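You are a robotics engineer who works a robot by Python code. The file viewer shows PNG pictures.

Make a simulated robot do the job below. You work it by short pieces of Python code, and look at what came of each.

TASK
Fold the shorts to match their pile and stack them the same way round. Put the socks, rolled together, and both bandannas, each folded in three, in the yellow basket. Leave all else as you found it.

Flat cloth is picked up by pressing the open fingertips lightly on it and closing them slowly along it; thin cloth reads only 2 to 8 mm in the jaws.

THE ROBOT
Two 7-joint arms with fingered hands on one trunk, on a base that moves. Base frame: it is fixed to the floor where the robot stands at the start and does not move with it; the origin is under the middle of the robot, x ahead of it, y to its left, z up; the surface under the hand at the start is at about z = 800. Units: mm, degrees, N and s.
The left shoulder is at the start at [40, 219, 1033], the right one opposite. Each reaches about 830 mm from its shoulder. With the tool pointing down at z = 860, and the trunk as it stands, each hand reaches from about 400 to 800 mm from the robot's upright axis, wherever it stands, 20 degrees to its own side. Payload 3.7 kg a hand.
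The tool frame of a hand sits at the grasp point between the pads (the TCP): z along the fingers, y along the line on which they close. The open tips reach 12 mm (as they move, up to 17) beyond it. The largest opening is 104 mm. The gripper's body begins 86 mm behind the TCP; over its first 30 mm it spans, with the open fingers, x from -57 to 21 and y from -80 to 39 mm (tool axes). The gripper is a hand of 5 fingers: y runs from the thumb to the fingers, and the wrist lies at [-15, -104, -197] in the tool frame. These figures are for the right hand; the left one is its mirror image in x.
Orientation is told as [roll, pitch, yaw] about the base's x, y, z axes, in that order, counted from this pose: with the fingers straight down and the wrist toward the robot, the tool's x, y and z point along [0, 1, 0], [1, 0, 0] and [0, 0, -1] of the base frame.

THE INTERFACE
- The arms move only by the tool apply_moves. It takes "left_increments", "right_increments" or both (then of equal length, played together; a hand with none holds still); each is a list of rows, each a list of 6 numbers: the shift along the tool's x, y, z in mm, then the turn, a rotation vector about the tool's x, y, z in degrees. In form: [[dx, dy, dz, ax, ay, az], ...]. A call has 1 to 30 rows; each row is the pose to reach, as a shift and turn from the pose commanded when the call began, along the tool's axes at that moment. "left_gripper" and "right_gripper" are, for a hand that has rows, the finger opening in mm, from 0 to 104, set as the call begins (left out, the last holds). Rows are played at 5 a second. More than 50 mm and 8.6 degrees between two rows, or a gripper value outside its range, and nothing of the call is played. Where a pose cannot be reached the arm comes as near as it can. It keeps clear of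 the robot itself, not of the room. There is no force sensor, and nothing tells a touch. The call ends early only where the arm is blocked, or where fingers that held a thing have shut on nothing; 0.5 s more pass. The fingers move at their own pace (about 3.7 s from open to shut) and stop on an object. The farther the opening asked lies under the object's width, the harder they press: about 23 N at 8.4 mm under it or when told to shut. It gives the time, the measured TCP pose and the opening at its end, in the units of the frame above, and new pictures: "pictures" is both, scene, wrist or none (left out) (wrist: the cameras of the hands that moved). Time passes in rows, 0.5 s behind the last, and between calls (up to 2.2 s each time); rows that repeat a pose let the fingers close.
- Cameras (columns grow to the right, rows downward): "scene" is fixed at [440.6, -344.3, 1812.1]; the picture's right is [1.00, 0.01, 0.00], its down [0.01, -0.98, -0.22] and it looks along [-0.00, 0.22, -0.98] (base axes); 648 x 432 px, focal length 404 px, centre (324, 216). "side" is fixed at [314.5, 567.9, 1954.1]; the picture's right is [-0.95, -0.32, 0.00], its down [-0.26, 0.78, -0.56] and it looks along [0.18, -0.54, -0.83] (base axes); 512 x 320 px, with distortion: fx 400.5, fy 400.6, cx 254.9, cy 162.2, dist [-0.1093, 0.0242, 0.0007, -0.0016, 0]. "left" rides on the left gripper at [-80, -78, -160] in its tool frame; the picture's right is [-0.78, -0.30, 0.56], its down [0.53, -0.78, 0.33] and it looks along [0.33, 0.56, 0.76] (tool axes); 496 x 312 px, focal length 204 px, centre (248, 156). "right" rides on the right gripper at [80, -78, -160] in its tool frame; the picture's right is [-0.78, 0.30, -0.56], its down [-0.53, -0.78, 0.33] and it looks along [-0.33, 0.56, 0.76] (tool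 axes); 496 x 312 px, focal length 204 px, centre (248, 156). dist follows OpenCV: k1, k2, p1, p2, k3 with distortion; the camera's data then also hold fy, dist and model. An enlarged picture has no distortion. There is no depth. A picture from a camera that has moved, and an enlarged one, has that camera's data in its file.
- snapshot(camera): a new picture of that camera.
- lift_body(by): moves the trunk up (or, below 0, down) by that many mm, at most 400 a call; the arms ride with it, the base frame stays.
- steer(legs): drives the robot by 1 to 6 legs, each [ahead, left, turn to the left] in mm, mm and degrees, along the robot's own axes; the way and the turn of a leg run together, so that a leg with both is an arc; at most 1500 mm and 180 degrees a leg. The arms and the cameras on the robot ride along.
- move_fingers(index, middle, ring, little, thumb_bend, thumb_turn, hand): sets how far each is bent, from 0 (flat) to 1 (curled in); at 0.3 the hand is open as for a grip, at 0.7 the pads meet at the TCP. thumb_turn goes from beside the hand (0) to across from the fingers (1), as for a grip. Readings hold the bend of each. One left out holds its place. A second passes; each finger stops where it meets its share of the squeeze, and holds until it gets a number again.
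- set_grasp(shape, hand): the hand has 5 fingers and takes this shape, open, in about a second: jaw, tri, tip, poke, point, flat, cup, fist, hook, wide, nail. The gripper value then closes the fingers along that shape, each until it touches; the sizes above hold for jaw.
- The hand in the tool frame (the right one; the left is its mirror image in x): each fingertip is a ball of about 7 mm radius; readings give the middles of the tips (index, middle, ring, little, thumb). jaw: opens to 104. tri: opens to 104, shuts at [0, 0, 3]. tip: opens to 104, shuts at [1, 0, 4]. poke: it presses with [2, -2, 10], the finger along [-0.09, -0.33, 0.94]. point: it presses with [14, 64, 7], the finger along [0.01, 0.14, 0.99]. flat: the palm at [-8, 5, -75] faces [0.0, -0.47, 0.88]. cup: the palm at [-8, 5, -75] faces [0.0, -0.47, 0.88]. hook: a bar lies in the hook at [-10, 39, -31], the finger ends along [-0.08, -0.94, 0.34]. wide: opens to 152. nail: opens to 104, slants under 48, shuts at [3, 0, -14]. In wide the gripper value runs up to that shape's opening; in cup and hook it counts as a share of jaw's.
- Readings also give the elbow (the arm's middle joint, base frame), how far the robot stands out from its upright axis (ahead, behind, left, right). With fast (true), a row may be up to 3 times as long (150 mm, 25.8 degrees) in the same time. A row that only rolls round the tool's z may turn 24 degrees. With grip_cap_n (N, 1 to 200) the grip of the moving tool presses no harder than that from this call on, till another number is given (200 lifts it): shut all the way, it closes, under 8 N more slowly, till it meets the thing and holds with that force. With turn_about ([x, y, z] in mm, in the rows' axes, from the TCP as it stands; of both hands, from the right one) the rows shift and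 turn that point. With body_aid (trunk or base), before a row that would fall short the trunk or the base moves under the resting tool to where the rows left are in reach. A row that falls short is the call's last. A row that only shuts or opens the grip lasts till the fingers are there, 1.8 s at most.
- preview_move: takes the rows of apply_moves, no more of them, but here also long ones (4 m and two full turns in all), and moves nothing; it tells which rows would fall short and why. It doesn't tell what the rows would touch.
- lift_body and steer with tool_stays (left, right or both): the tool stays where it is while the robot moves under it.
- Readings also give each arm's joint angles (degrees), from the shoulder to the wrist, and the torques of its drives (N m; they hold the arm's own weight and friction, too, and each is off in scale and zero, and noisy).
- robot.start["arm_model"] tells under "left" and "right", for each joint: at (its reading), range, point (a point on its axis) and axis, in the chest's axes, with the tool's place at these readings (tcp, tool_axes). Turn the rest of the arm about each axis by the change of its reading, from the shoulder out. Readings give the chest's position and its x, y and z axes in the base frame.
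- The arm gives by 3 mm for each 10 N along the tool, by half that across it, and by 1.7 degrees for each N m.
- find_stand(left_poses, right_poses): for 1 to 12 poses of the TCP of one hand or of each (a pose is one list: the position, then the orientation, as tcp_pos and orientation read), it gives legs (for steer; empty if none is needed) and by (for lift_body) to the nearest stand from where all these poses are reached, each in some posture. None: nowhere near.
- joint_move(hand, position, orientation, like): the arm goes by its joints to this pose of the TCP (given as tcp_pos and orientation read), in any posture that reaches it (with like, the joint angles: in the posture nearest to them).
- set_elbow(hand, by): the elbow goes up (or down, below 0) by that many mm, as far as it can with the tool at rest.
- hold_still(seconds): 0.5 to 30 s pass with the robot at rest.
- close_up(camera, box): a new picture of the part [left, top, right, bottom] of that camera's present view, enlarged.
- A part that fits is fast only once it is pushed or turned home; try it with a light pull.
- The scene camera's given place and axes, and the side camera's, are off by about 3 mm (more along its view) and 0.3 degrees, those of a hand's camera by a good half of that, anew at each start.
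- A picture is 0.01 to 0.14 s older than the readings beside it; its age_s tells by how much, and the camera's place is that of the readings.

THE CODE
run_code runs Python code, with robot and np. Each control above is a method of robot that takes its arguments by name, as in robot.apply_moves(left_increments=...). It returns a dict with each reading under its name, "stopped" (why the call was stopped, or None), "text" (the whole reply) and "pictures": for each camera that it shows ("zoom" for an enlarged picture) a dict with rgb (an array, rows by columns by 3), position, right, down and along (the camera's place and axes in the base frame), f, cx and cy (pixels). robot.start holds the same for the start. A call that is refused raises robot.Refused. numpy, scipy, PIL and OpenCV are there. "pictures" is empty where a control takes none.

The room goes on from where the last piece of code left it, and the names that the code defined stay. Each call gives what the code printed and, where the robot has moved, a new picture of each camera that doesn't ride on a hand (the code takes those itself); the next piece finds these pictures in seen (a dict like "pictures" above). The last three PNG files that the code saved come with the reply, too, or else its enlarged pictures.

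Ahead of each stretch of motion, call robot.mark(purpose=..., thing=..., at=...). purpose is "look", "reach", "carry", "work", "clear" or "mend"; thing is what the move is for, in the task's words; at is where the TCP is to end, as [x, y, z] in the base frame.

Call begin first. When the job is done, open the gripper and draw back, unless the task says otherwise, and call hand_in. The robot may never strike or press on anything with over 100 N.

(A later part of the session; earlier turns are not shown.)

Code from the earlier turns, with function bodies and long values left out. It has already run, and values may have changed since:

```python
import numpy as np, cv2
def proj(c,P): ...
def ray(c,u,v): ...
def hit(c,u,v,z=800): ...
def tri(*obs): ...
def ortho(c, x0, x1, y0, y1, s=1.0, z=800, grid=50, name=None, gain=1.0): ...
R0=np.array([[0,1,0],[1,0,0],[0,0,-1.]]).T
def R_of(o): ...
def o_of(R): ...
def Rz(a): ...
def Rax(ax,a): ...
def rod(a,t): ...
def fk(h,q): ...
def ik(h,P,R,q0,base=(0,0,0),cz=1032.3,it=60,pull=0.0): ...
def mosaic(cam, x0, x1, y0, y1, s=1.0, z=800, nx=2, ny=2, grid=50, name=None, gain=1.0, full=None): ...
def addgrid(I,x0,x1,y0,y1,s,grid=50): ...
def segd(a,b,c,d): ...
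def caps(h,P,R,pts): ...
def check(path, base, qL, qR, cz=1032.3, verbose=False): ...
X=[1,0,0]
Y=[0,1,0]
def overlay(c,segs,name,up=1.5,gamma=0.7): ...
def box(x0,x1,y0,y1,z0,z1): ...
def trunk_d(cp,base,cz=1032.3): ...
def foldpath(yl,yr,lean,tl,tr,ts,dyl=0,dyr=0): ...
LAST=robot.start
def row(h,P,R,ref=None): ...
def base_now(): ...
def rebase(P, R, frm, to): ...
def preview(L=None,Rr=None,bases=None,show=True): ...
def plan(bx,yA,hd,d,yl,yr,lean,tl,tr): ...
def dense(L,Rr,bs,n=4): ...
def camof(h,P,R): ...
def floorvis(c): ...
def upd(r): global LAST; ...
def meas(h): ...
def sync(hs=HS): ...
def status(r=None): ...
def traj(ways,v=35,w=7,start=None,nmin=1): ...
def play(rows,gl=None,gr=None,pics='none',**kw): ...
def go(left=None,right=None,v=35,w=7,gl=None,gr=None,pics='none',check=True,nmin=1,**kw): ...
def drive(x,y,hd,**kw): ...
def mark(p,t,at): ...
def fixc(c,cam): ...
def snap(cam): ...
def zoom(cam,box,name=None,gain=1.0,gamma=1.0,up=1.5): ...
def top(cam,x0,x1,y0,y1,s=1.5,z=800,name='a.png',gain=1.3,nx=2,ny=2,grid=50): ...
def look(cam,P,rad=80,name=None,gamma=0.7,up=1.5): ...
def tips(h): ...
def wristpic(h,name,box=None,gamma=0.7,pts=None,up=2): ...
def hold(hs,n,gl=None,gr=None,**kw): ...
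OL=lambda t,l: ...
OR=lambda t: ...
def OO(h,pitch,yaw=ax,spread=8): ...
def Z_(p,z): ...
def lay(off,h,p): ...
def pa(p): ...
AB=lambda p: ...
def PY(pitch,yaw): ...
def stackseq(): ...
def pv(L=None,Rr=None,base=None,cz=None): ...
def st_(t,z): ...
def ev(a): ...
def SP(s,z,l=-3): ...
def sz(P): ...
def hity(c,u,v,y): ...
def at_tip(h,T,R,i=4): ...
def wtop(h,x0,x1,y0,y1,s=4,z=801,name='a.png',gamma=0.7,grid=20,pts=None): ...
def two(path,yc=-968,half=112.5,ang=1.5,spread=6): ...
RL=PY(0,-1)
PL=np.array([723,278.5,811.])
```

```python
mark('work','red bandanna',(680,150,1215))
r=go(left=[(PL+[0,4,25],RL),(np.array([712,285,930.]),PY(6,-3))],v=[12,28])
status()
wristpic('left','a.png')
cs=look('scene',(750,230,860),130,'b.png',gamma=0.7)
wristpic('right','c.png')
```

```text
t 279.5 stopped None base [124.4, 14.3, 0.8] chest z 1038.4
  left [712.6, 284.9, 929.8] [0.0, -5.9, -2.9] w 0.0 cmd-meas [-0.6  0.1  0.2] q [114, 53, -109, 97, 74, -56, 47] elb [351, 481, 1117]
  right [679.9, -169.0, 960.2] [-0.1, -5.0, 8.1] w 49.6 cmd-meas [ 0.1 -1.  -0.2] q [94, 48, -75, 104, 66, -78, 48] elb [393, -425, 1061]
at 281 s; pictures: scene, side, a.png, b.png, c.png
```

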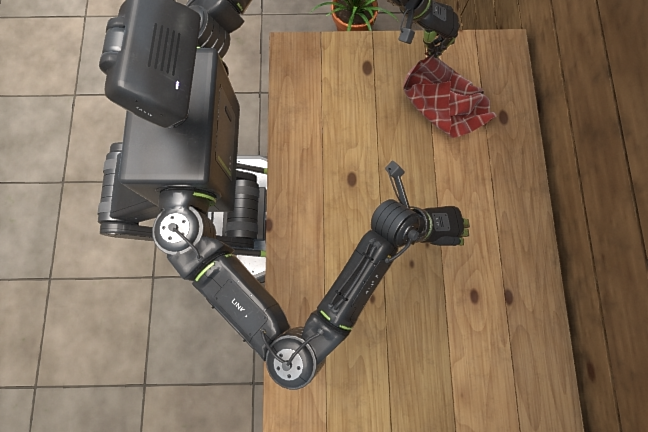

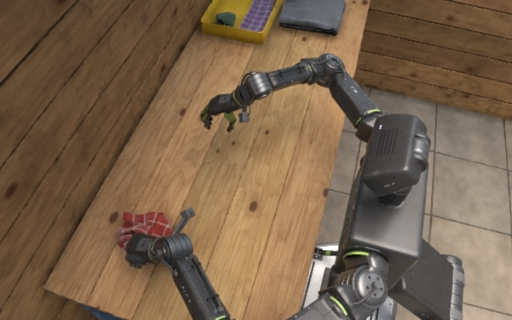

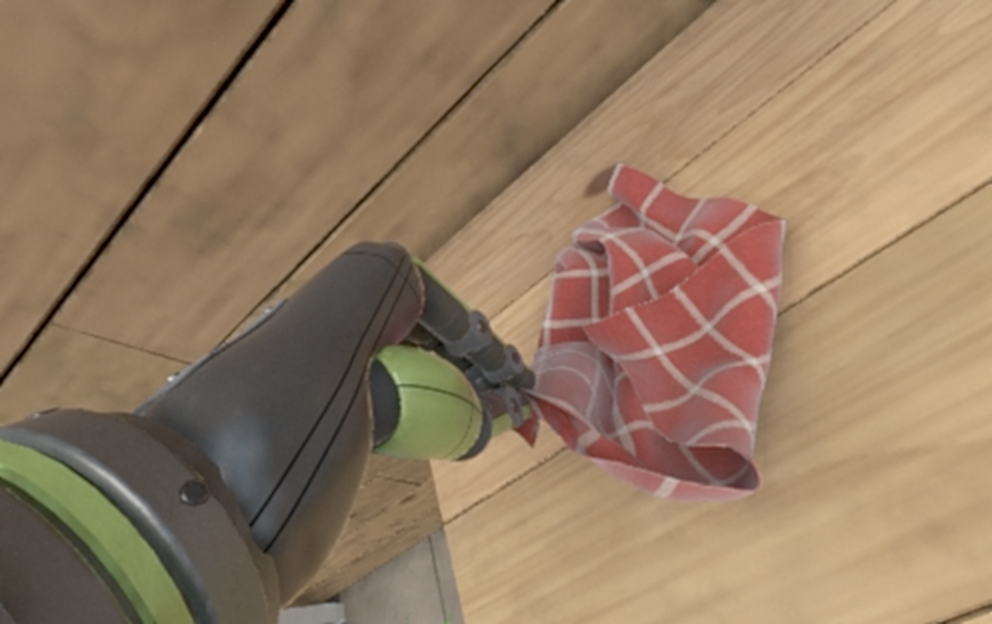

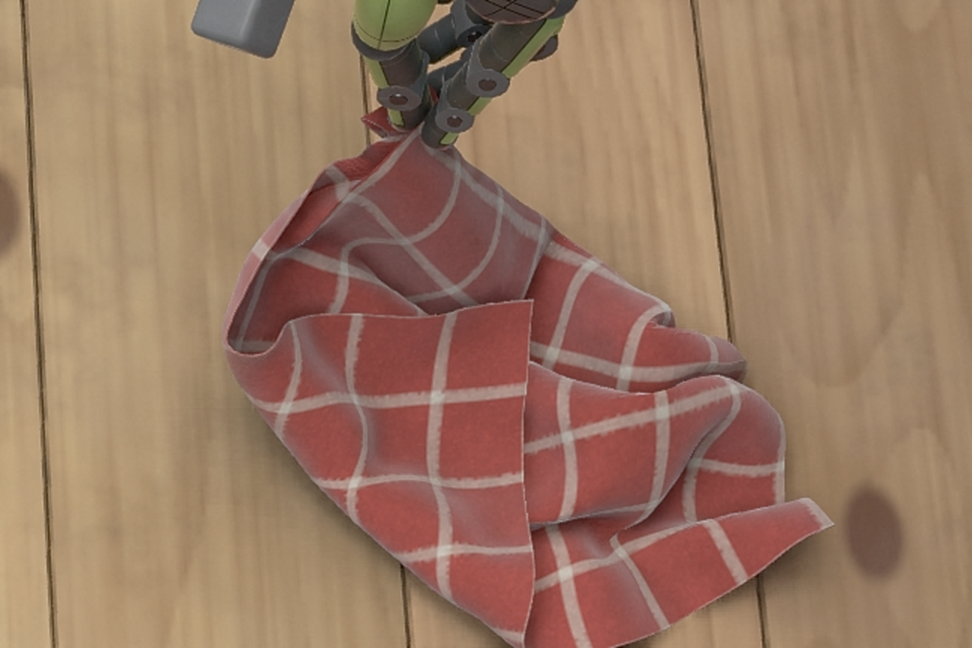

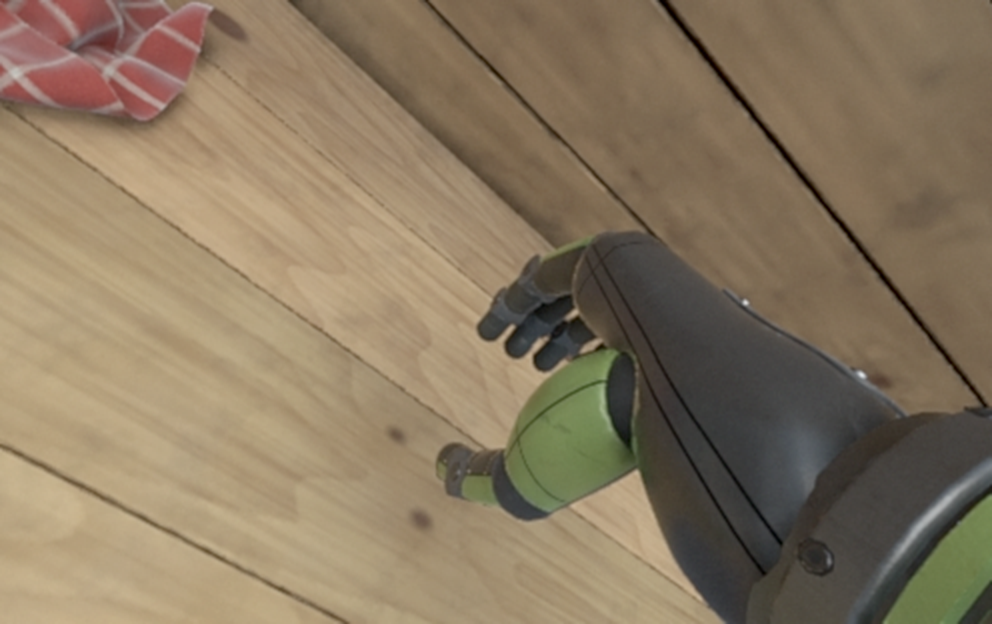

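```python
r=go(left=[(np.array([712,240,1070.]),PY(18,-6)),(np.array([700,130,1235.]),PY(30,-10))],v=[32,35])
status()
cs=look('scene',(700,130,1000),210,'a.png',gamma=0.7)
cd=look('side',(700,130,1000),210,'b.png',gamma=0.7,up=1.9)
cR=wristpic('right','c.png')
```

```text
t 286.9 stopped None base [124.4, 14.3, 0.8] chest z 1038.8
  left [700.6, 130.6, 1234.9] [-0.1, -30.2, -9.7] w 0.0 cmd-meas [-0.6 -0.6  0.1] q [135, 33, -95, 86, 78, -64, 50] elb [358, 395, 1234]
  right [679.7, -169.5, 960.0] [-0.1, -5.0, 8.1] w 49.6 cmd-meas [ 0.3 -0.5  0. ] q [94, 48, -75, 104, 66, -78, 48] elb [393, -425, 1061]
at 289 s; pictures: scene, side, a.png, b.png, c.png
```

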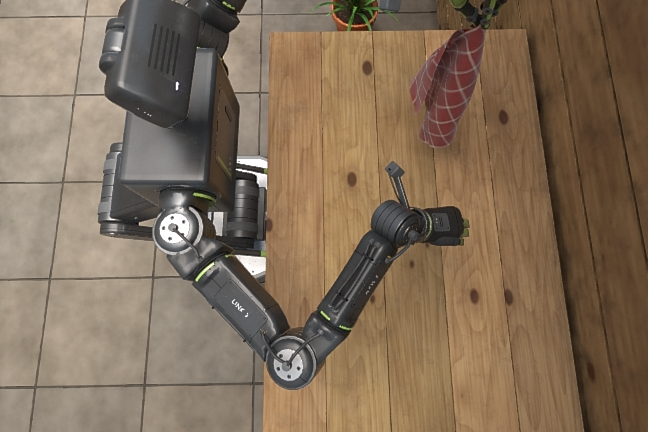

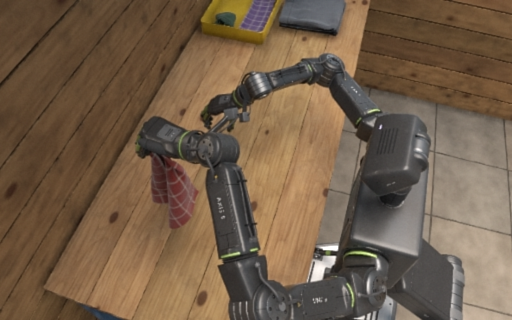

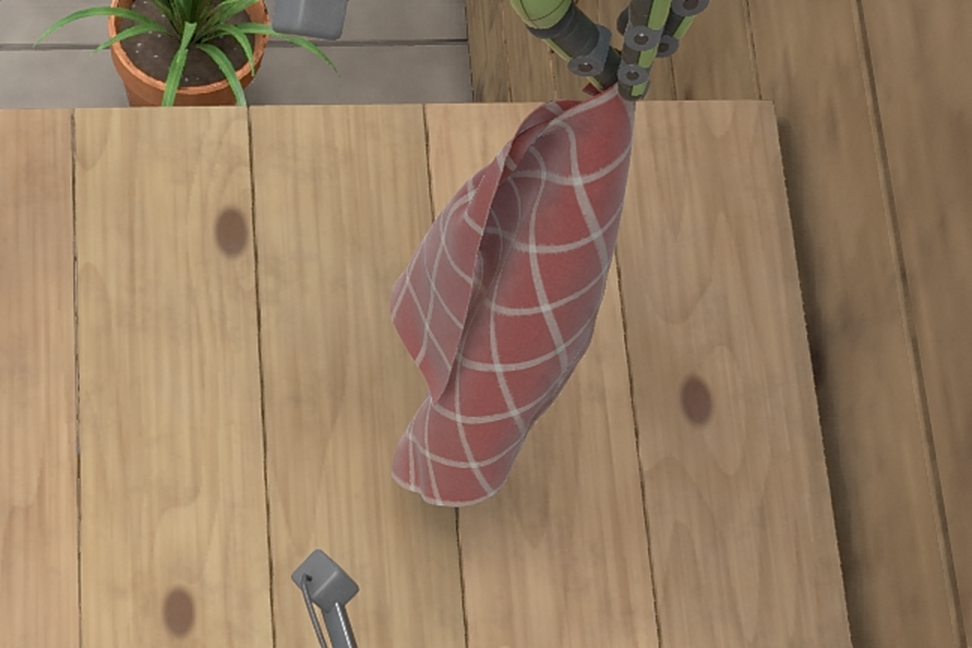

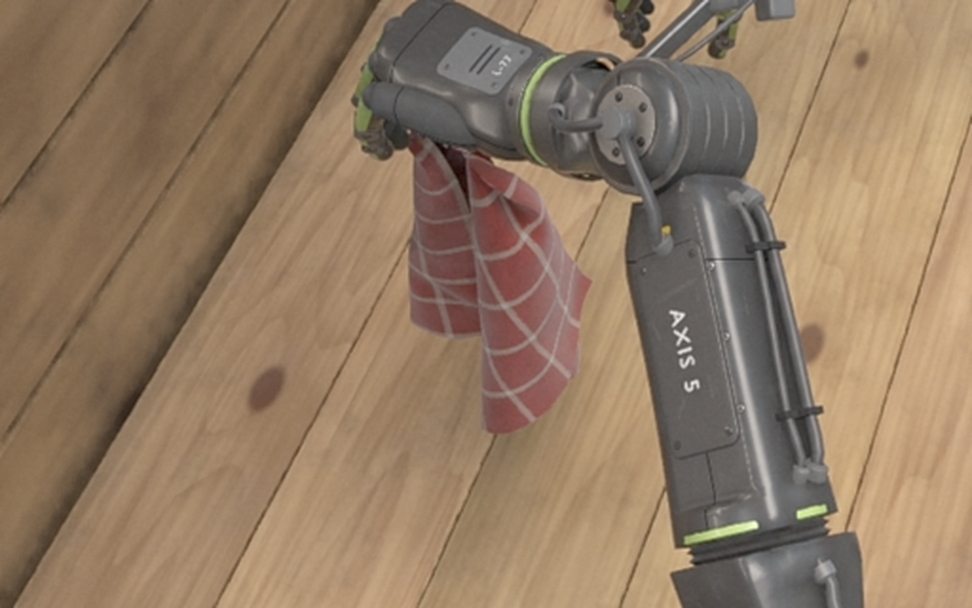

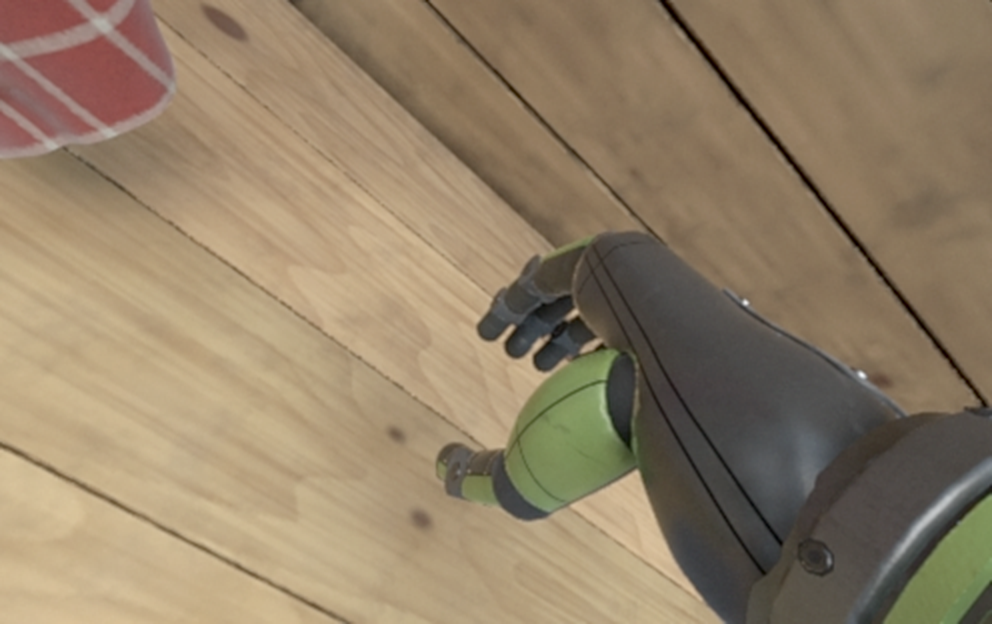

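```python
print(tri((cs,437/1.5,403/1.5),(cd,591/1.9,281/1.9)))
T0=tri((cs,437/1.5,403/1.5),(cd,591/1.9,281/1.9))[0]
cs=look('scene',T0+[10,20,40],100,'a.png',gamma=0.6)
cd=look('side',T0+[10,20,40],100,'b.png',gamma=0.6,up=1.9)
cL=wristpic('left','c.png',box=[200,170,420,312])
```

```text
(array([662.89215585,  78.86819418, 971.41714214]), [9.996183482732178, 9.996183482732082])
at 291 s; pictures: a.png, b.png, c.png
```

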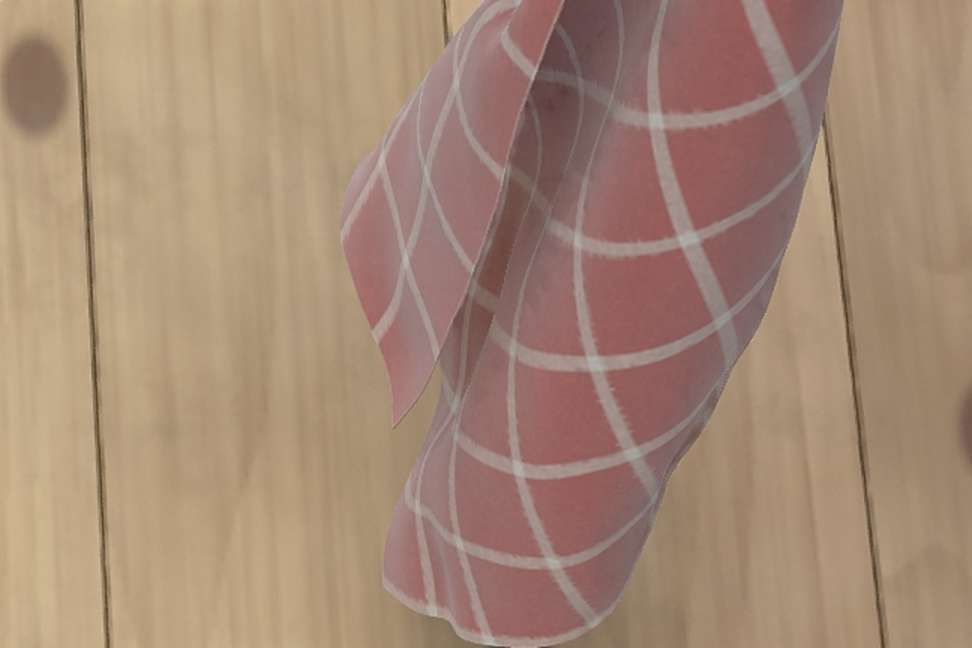

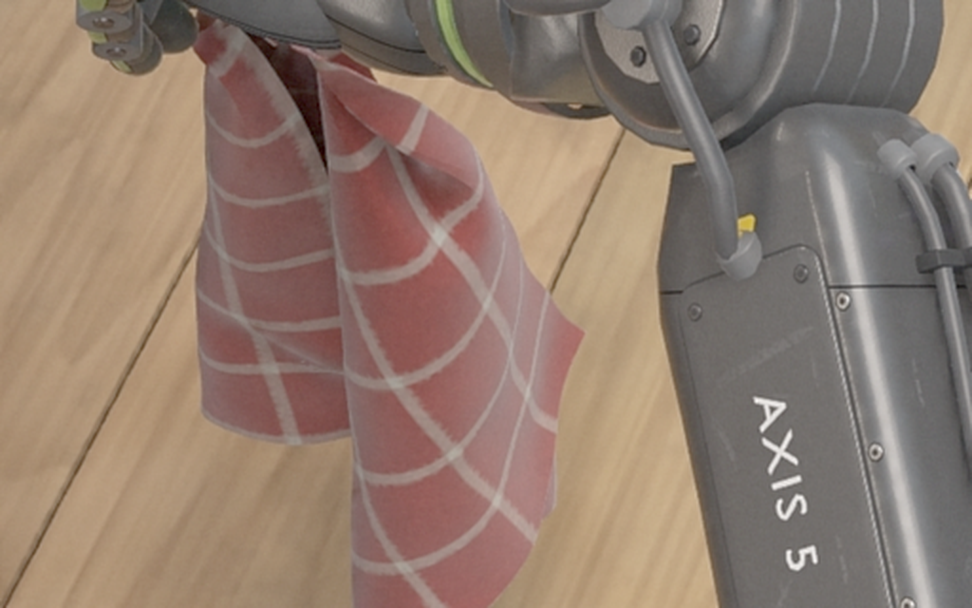

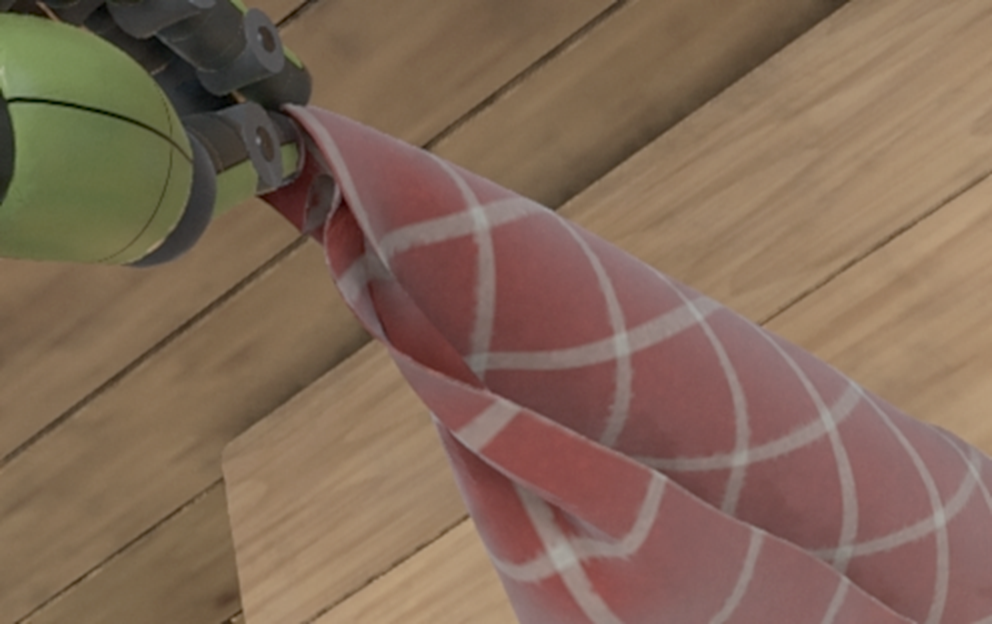

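```python
def tr(a,b): 
    P,e=tri((cs,a[0]/1.5,a[1]/1.5),(cd,b[0]/1.9,b[1]/1.9)); return np.round(P,1),round(e[0],1)
print(tr((393,428),(585,333)), tr((437,360),(551,290)), tr((375,338),(557,430)), tr((343,240),(537,538)), tr((406,262),(523,388)))
cs2=look('scene',T0+[10,20,40],100,'a.png',gamma=0.6)
cd2=look('side',T0+[10,20,40],100,'b.png',gamma=0.6,up=1.9)
print(np.abs(cs2['rgb'].astype(float)-cs['rgb']).mean(),np.abs(cd2['rgb'].astype(float)-cd['rgb']).mean())
```

```text
(array([651.2,  81.6, 975.8]), 0.4) (array([ 656.9,   87.2, 1010.2]), 0.7) (array([647.8, 116.4, 969.3]), 0.9) (array([639.5, 154. , 964.7]), 1.1) (array([ 650.8,  122.8, 1006.4]), 0.3)
0.9206794886450236 1.2662333170572917
at 291 s; pictures: a.png, b.png
```

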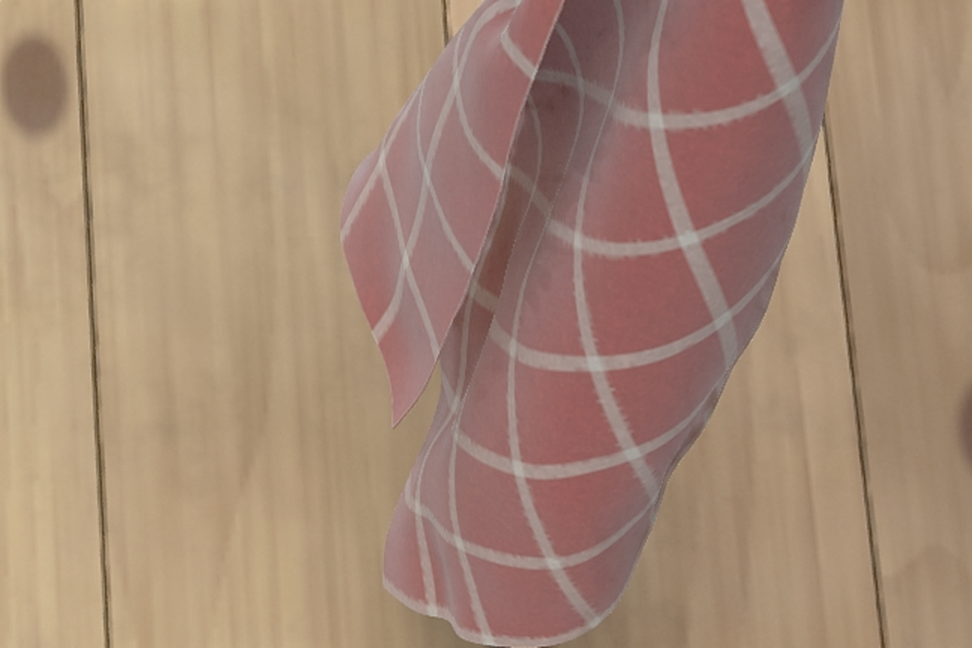

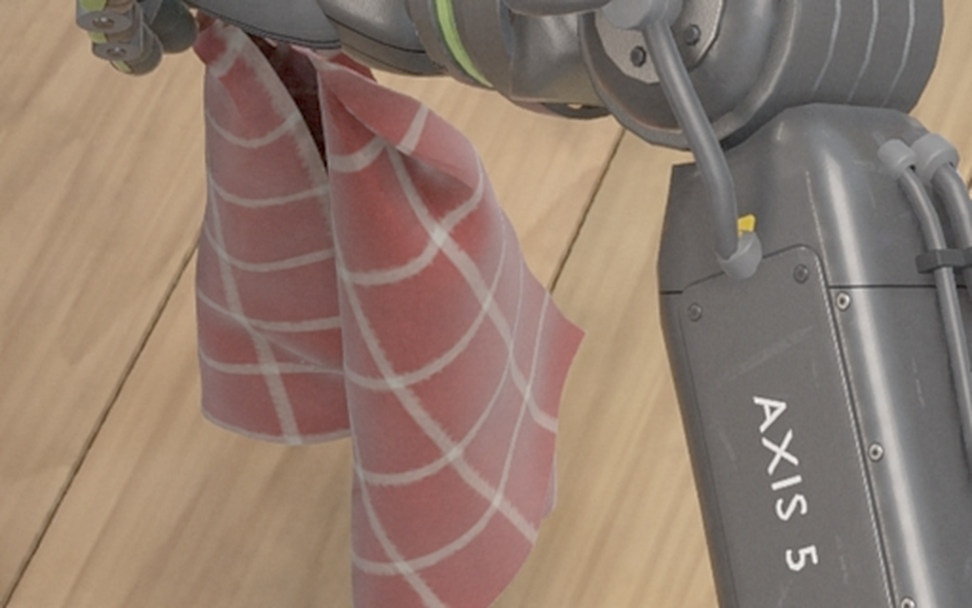

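```python
def RSIDE(roll,yaw,pitch=0): return Rz(yaw)@Rax(X,roll)@Rax(Y,-pitch)@R0
Rg=RSIDE(82,9)
print(np.round(Rg,2))
G=np.array([653,105.5,997.])
pre=G-80*Rg[:,2]
way=[(np.array([675,-90,985.]),RSIDE(40,9,3)),(pre,Rg)]
print(pv(None,way+[(G,Rg)]))
L2=[(np.array([705,135,1228.]),PY(30,-10)),(np.array([780,150,1185.]),PY(30,-10)),(np.array([870,150,1130.]),PY(30,-10))]
R2=[(G,Rg),(np.array([760,-25,1035.]),RSIDE(45,9,12)),(np.array([870,-86,1130.]),PY(30,10))]
print(pv(L2,R2))
```

```text
[[-0.02  0.99 -0.15]
 [ 0.14  0.16  0.98]
 [ 0.99  0.   -0.14]]
[]
[]
at 291 s; pictures: scene, side
```

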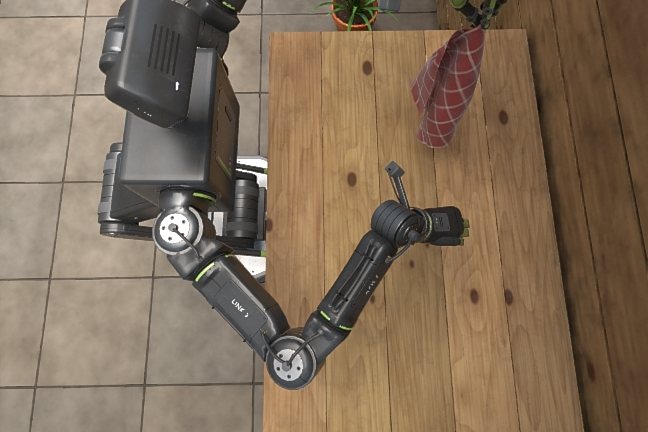

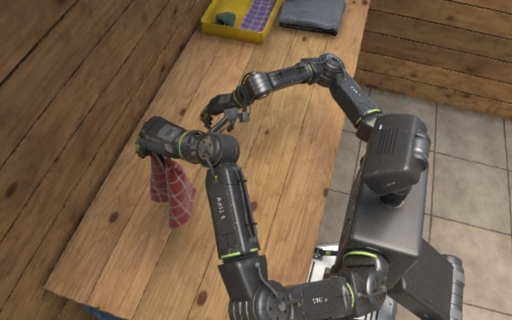

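```python
mark('reach','red bandanna corner',G)
r=go(right=way,v=30,gr=32)
status()
cR=wristpic('right','a.png',pts=[[651.2,81.6,975.8],[656.9,87.2,1010.2],[647.8,116.4,969.3],G])
cs=look('scene',T0+[10,20,40],100,'b.png',gamma=0.6)
cd=look('side',T0+[10,20,40],100,'c.png',gamma=0.6,up=1.9)
```

```text
t 294.1 stopped None base [124.4, 14.3, 0.8] chest z 1038.4
  left [700.2, 130.8, 1234.6] [-0.1, -30.2, -9.7] w 0.0 cmd-meas [-0.2 -0.8  0.4] q [135, 33, -95, 86, 78, -64, 50] elb [357, 395, 1234]
  right [665.8, 28.2, 1008.4] [81.9, -0.1, 8.9] w 33.8 cmd-meas [-0.4 -0.9 -0.3] q [65, 40, -58, 100, 96, -26, 63] elb [402, -392, 941]
at 294 s; pictures: scene, side, a.png, b.png, c.png
```

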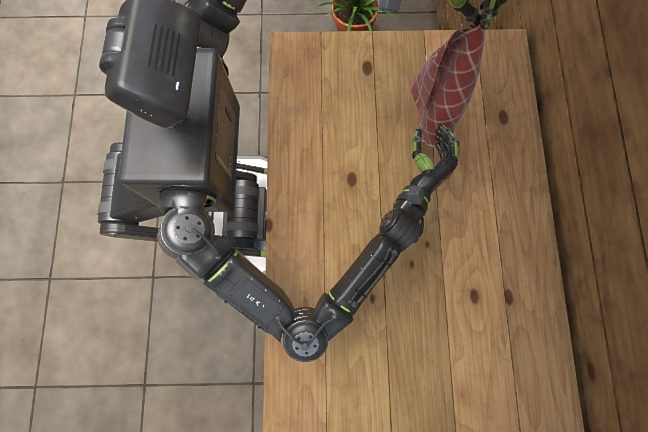

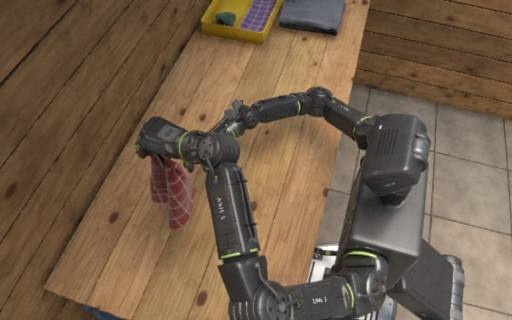

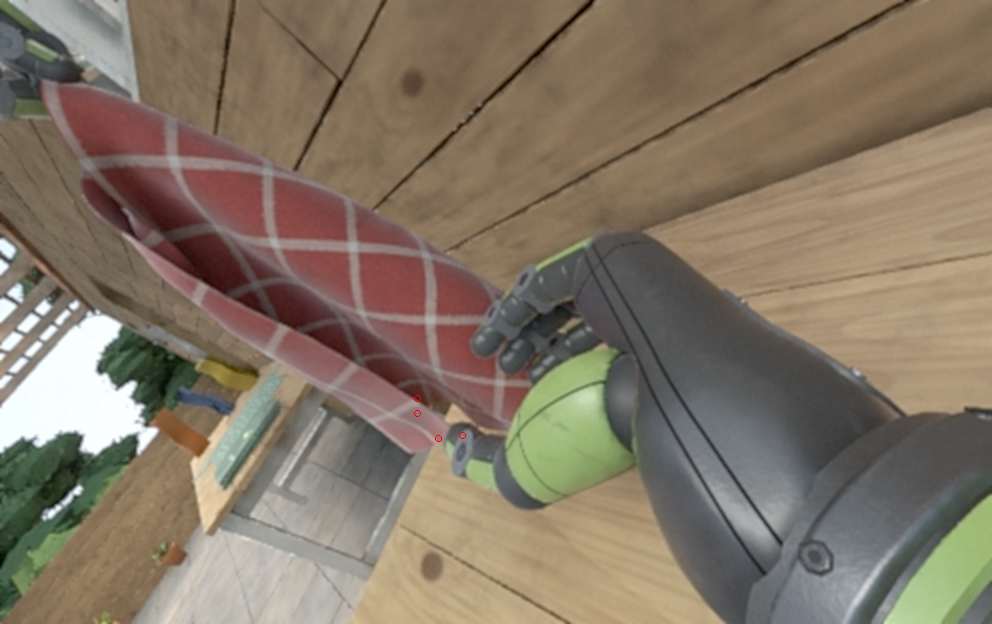

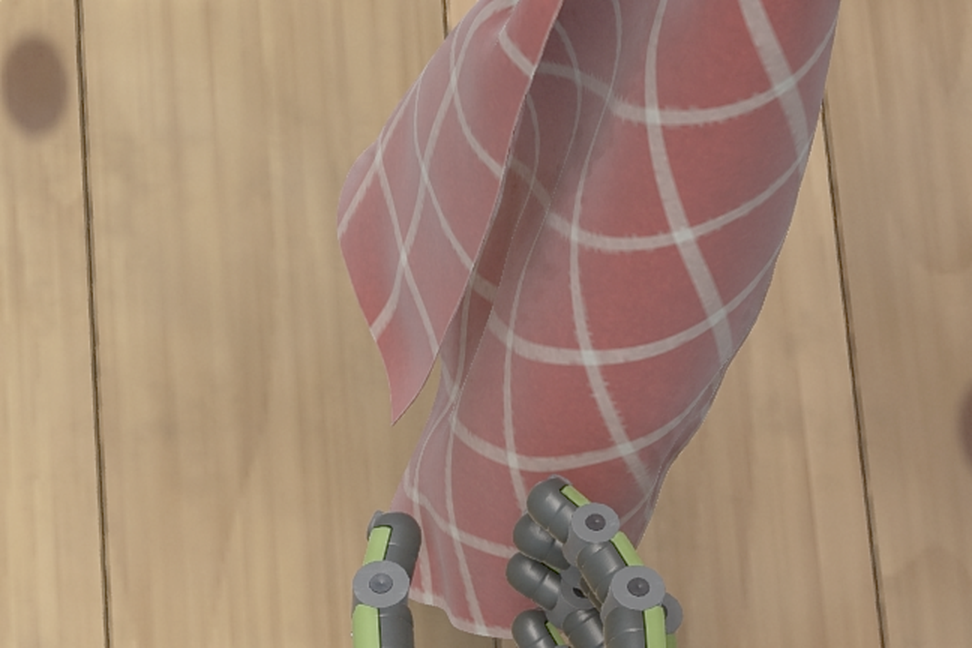

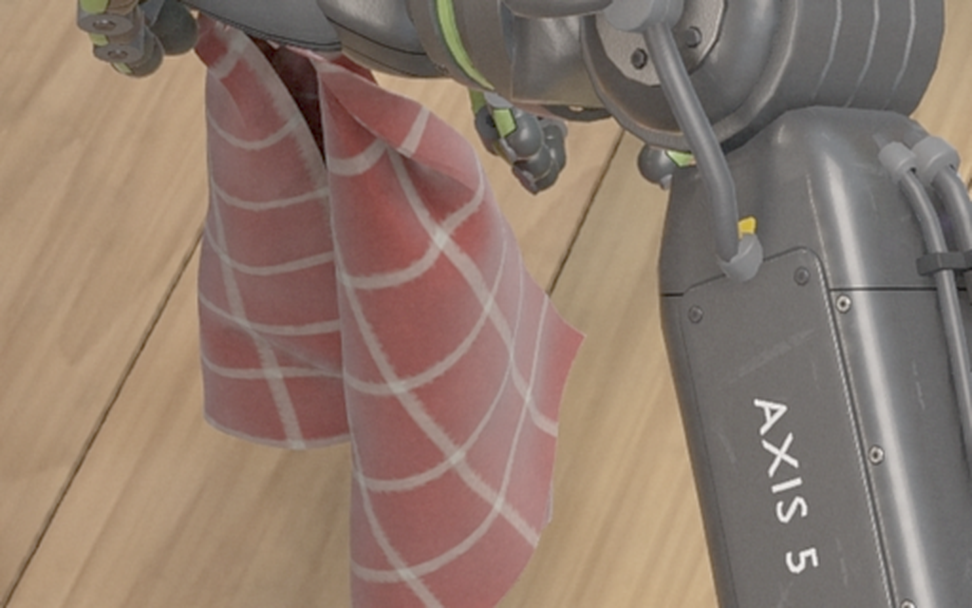

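```python
for a,b in [((588,357),(432,320)),((682,235),(352,247)),((575,237),(358,312)),((512,347),(435,372)),((513,462),(500,383)),((650,116),(272,243)),((435,358),(408,404))]:
    P,e=tri((cs,a[0]/1.5,a[1]/1.5),(cR,b[0]/2,b[1]/2)); print(np.round(P),round(e[0],1))
print(tr((392,424),(584,336)), tr((435,358),(550,293)))
print('thumb',tr((397,535),(657,164)),'index',tr((549,500),(497,122)))
print(np.round(tips('right'),1))
```

```text
[ 698.   78. 1030.] 0.2
[ 707.   85. 1088.] 0.6
[ 684.   99. 1064.] 1.3
[ 680.   95. 1005.] 2.3
[689.  72. 973.] 1.0
[ 689.  103. 1119.] 0.8
[ 653.   85. 1015.] 2.3
(array([651. ,  82.9, 975.9]), 0.4) (array([ 656.7,   88.2, 1009.7]), 0.5)
thumb (array([ 642.6,   29.2, 1009.9]), 0.4) index (array([ 691.6,   37.4, 1020.7]), 4.9)
[[ 688.    36.3 1013.8]
 [ 688.    33.3  997.5]
 [ 690.    28.3  980.4]
 [ 693.4   14.1  967.2]
 [ 641.5   27.8 1007.7]]
at 294 s; pictures: none, as the robot has not moved
```

```python
Rg=RSIDE(82,-10)
G=np.array([641.5,104.5,995.])
r=go(right=[(G+[3,-42,4],Rg),(G,Rg)],v=[14,11],w=6)
status()
cR=wristpic('right','a.png',box=[146,110,306,260])
cs=look('scene',[655,95,1000],60,'b.png',gamma=0.6)
cd=look('side',[655,95,1000],60,'c.png',gamma=0.6,up=1.9)
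```

```text
!! stopped in row 8 (right hand): the arm was blocked; the commanded pose is now the measured one []
Traceback (most recent call last):
  File "code142", line 3, in <module>
    r=go(right=[(G+[3,-42,4],Rg),(G,Rg)],v=[14,11],w=6)
  File "code15", line 53, in go
    return play(rows,gl,gr,pics,**kw)
  File "code15", line 43, in play
    print('!!',r['stopped'],[(k,r[k]) for k in r if 'short' in k]); sync(list(rows)); raise RuntimeError('move ended early')
                                                                                      ^^^^^^^^^^^^^^^^^^^^^^^^^^^^^^^^^^^^^^
RuntimeError: move ended early
at 297 s; pictures: scene, side
```

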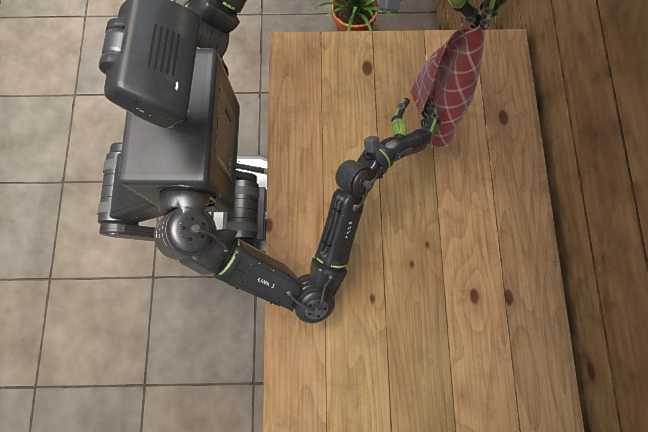

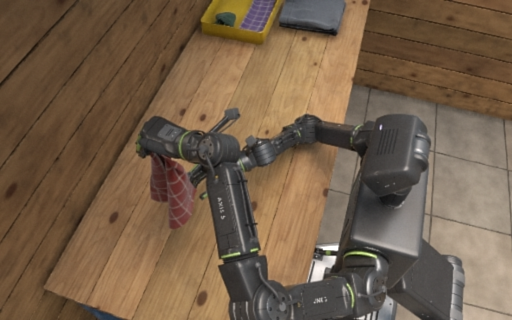

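```python
status(); print(LAST['text'][:1800])
cR=wristpic('right','a.png',box=[146,110,306,260])
cs=look('scene',[655,95,1000],60,'b.png',gamma=0.6)
cd=look('side',LAST['right_elbow'],220,'c.png',gamma=0.6,up=1.9)
```

```text
t 297.3 stopped stopped in row 8 (right hand): the arm was blocked; the commanded pose is now the measured one base [124.4, 13.9, 0.7] chest z 1037.9
  left [699.5, 129.9, 1235.5] [-0.1, -30.2, -9.8] w 0.0 cmd-meas [ 0.5  0.1 -0.5] q [136, 33, -95, 86, 78, -64, 50] elb [358, 394, 1234]
  right [644.6, 99.6, 996.6] [81.3, -0.9, -10.8] w 33.8 cmd-meas [0. 0. 0.] q [54, 24, -53, 115, 20, -47, 123] elb [413, -318, 874]
clock: 297.3
left_tcp_pos: [699.5, 129.9, 1235.5]
left_orientation: [-0.1, -30.2, -9.8]
left_grip_width: 0.0
left_shape: jaw
left_bend: [0.7, 0.71, 0.72, 0.72, 0.7, 1.0]
left_fingertips: [[-7.1, 2.1, 3.5], [11.0, 2.1, 3.7], [27.7, -0.7, 0.1], [43.1, 2.2, -11.8], [0.6, -8.6, 4.1]]
left_joint angles: [135.5, 33.3, -95.0, 85.7, 78.5, -64.5, 49.8]
left_joint torques: [11.94, -1.85, 6.24, -2.12, -0.94, 0.86, 0.21]
left_elbow: [357.9, 393.9, 1233.8]
right_tcp_pos: [644.6, 99.6, 996.6]
right_orientation: [81.3, -0.9, -10.8]
right_grip_width: 33.8
right_shape: jaw
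right_bend: [0.58, 0.58, 0.58, 0.58, 0.56, 1.0]
right_fingertips: [[6.0, 23.2, 3.8], [-10.6, 22.7, 3.1], [-28.3, 23.9, 0.3], [-43.4, 25.0, -12.2], [-0.2, -24.1, 3.4]]
right_joint angles: [53.8, 24.5, -52.8, 115.2, 19.8, -47.1, 122.7]
right_joint torques: [17.83, -0.08, 5.77, 2.38, -0.54, 0.85, -0.16]
right_elbow: [413.2, -317.9, 874.1]
right joints allow a turn about the tool's z of: [110.0, -360.0]
trunk travel left (down, up): [-275.0, 196.0]
robot x, y, heading: [124.4, 13.9, 0.7]
stands out: [600.0, 410.0, 450.0, 410.0]
chest position: [127.0, 16.5, 1037.9]
chest axes: [[1.0, 0.0069, -0.0013], [-0.0069, 1.0, -0.0003], [0.0013, 0.0003, 1.0]]
stopped in row 8 (right hand): the arm was blocked; the commanded pose is now the measured one
at 300 s; pictures: a.png, b.png, c.png
```

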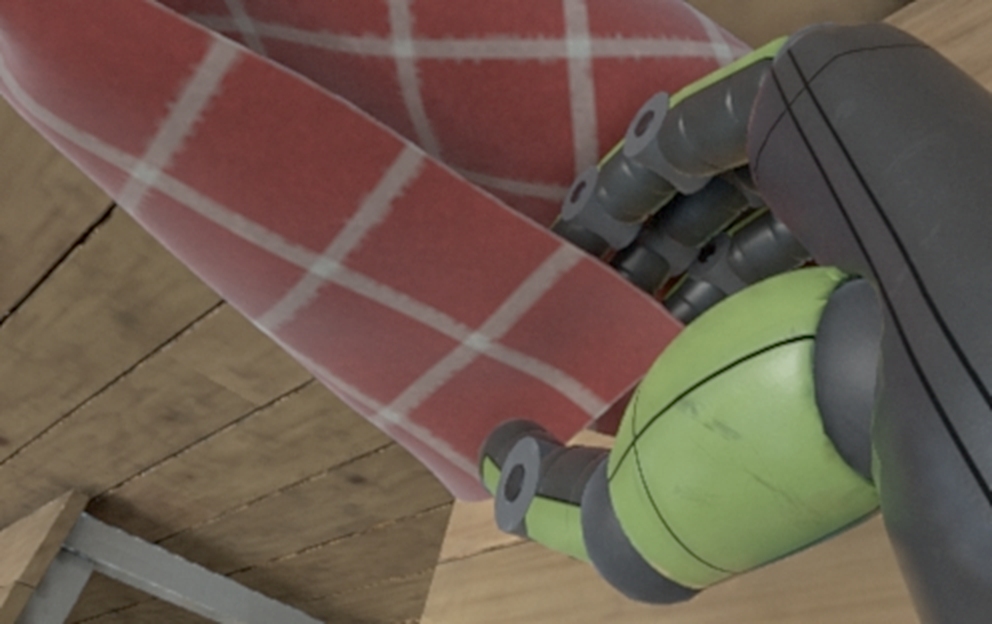

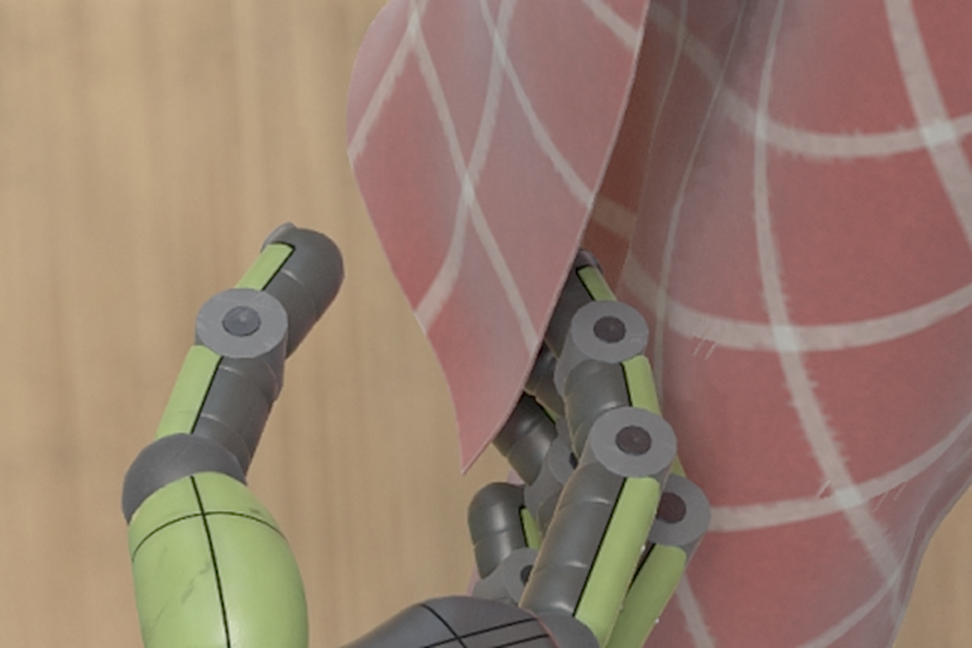

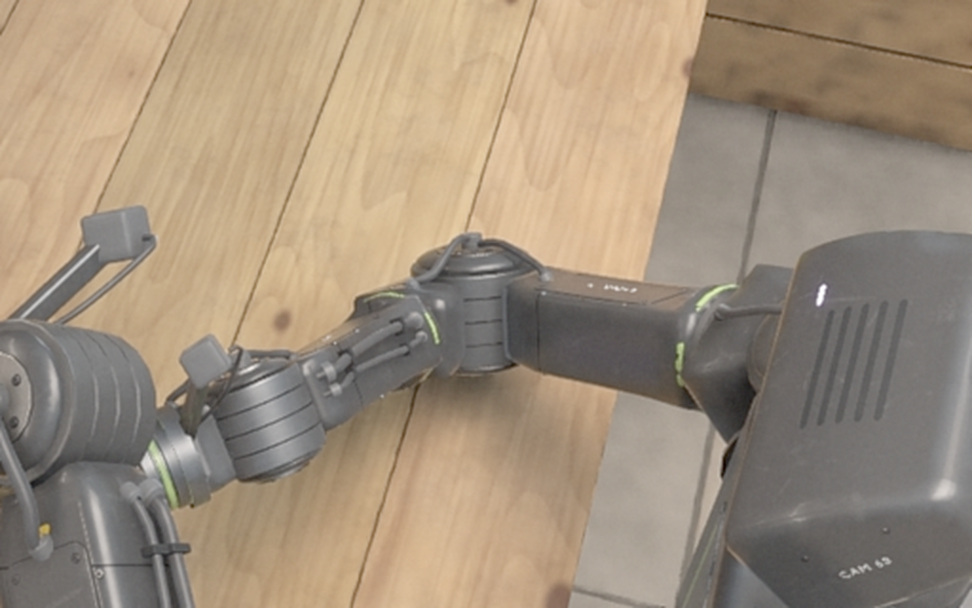

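```python
mark('mend','right elbow',meas('right')[0])
r=upd(robot.set_elbow(hand='right',by=110)); print(r['stopped']); sync(['right']); status()
cs=look('scene',[655,95,1000],60,'b.png',gamma=0.6)
cR=wristpic('right','a.png',box=[146,110,306,260])
```

```text
None
t 301.4 stopped None base [130.2, 18.1, 0.3] chest z 1038.1
  left [700.2, 129.7, 1234.5] [-0.1, -30.2, -9.8] w 0.0 cmd-meas [-0.2  0.3  0.5] q [135, 33, -95, 86, 78, -64, 50] elb [358, 394, 1234]
  right [645.5, 98.4, 996.5] [81.6, -0.8, -10.7] w 33.8 cmd-meas [0. 0. 0.] q [77, 34, -80, 115, 9, -41, 156] elb [436, -360, 978]
at 302 s; pictures: scene, side, b.png, a.png
```

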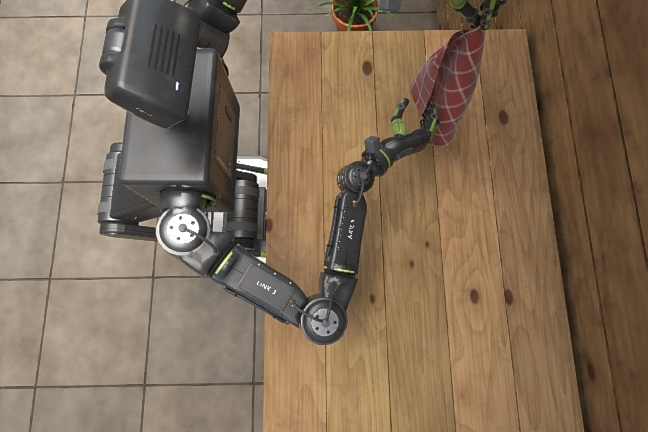

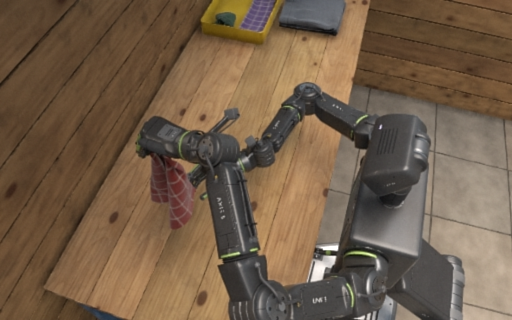

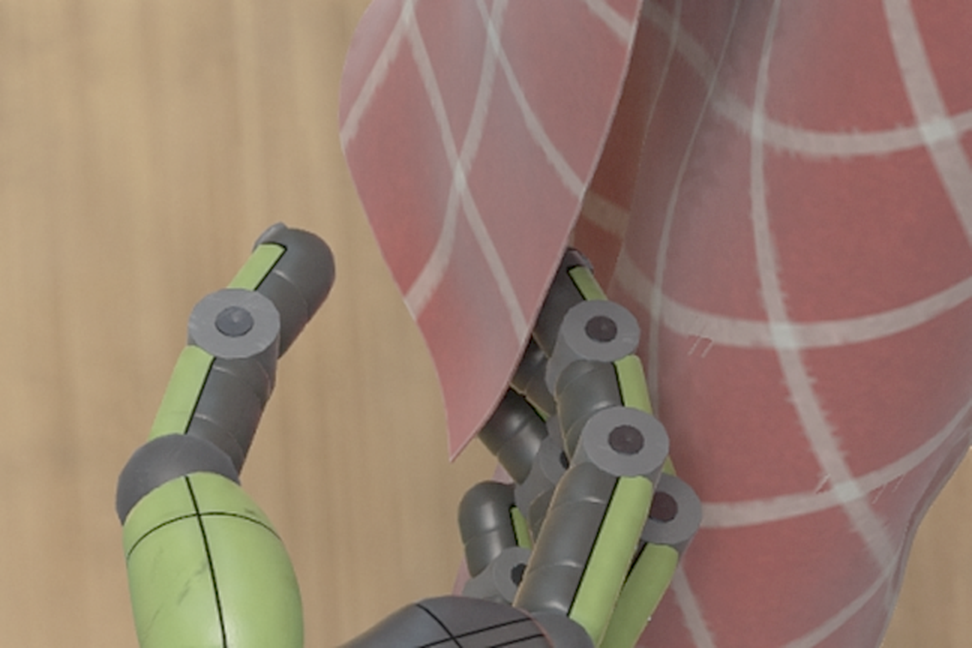

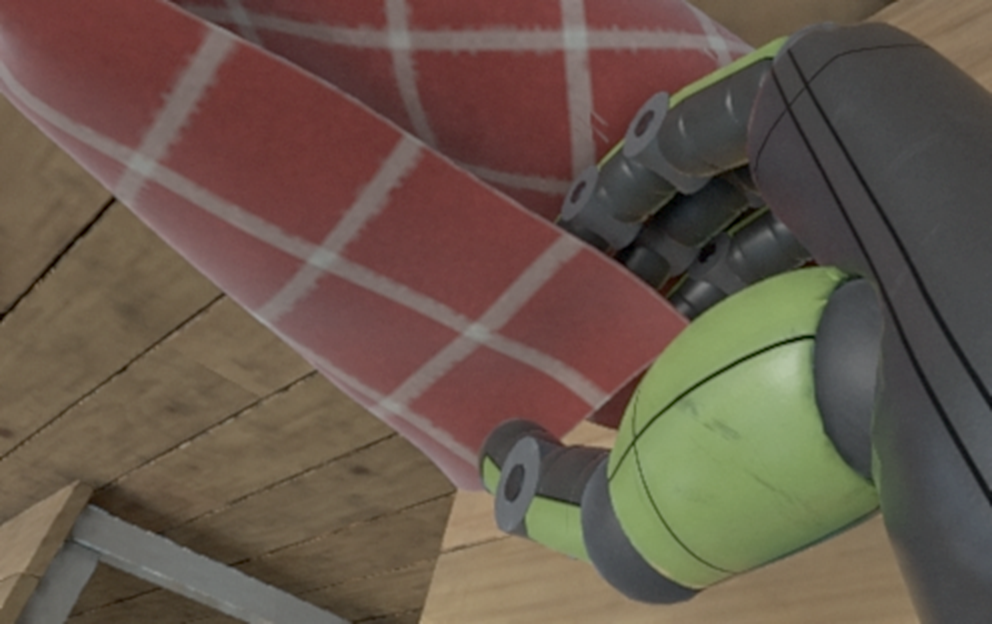

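```python
print([j['range'] for j in robot.start['arm_model']['right']['joints']] if 'joints' in robot.start['arm_model']['right'] else robot.start['arm_model']['right'])
p=robot.preview_move(right_increments=[[float(x) for x in row('right',np.array([680,60,1030.]),RSIDE(60,9,5))]])
print(p['text'])
```

```text
{'at': [74.76, 49.09, -42.52, 98.71, -120.69, 97.03, -146.32], 'range': [[-66.0, 170.0], [-23.0, 147.0], [-147.0, 147.0], [2.0, 144.0], [-164.0, 164.0], [-115.0, 115.0], [-172.0, 172.0]], 'point': [[38.2, -150.2, 0.7], [38.2, -218.7, 0.8], [98.3, -290.6, -15.5], [252.4, -449.6, -41.8], [321.5, -411.4, 12.5], [437.4, -301.5, 131.4], [470.7, -301.5, 87.6]], 'axis': [[0.0, -1.0, 0.0004], [-0.2612, -0.0004, -0.9653], [0.6321, -0.7559, -0.1707], [-0.3612, -0.4823, 0.7981], [0.5819, 0.5522, 0.597], [-0.4422, 0.831, -0.3376], [0.6062, -0.0005, -0.7953]], 'slides': [False, False, False, False, False, False, False], 'tcp': [542.9, -286.7, -65.3], 'tool_axes': [[-0.0014, 1.0, -0.0017], [1.0, 0.0014, 0.0055], [0.0055, -0.0017, -1.0]]}
every row is in reach
right fingertips at the last pose, as now bent (base frame): [[702.0, 69.0, 1035.0], [703.0, 59.0, 1020.0], [706.0, 48.0, 1007.0], [708.0, 31.0, 1000.0], [655.0, 61.0, 1028.0]]
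at 302 s; pictures: scene, side
```

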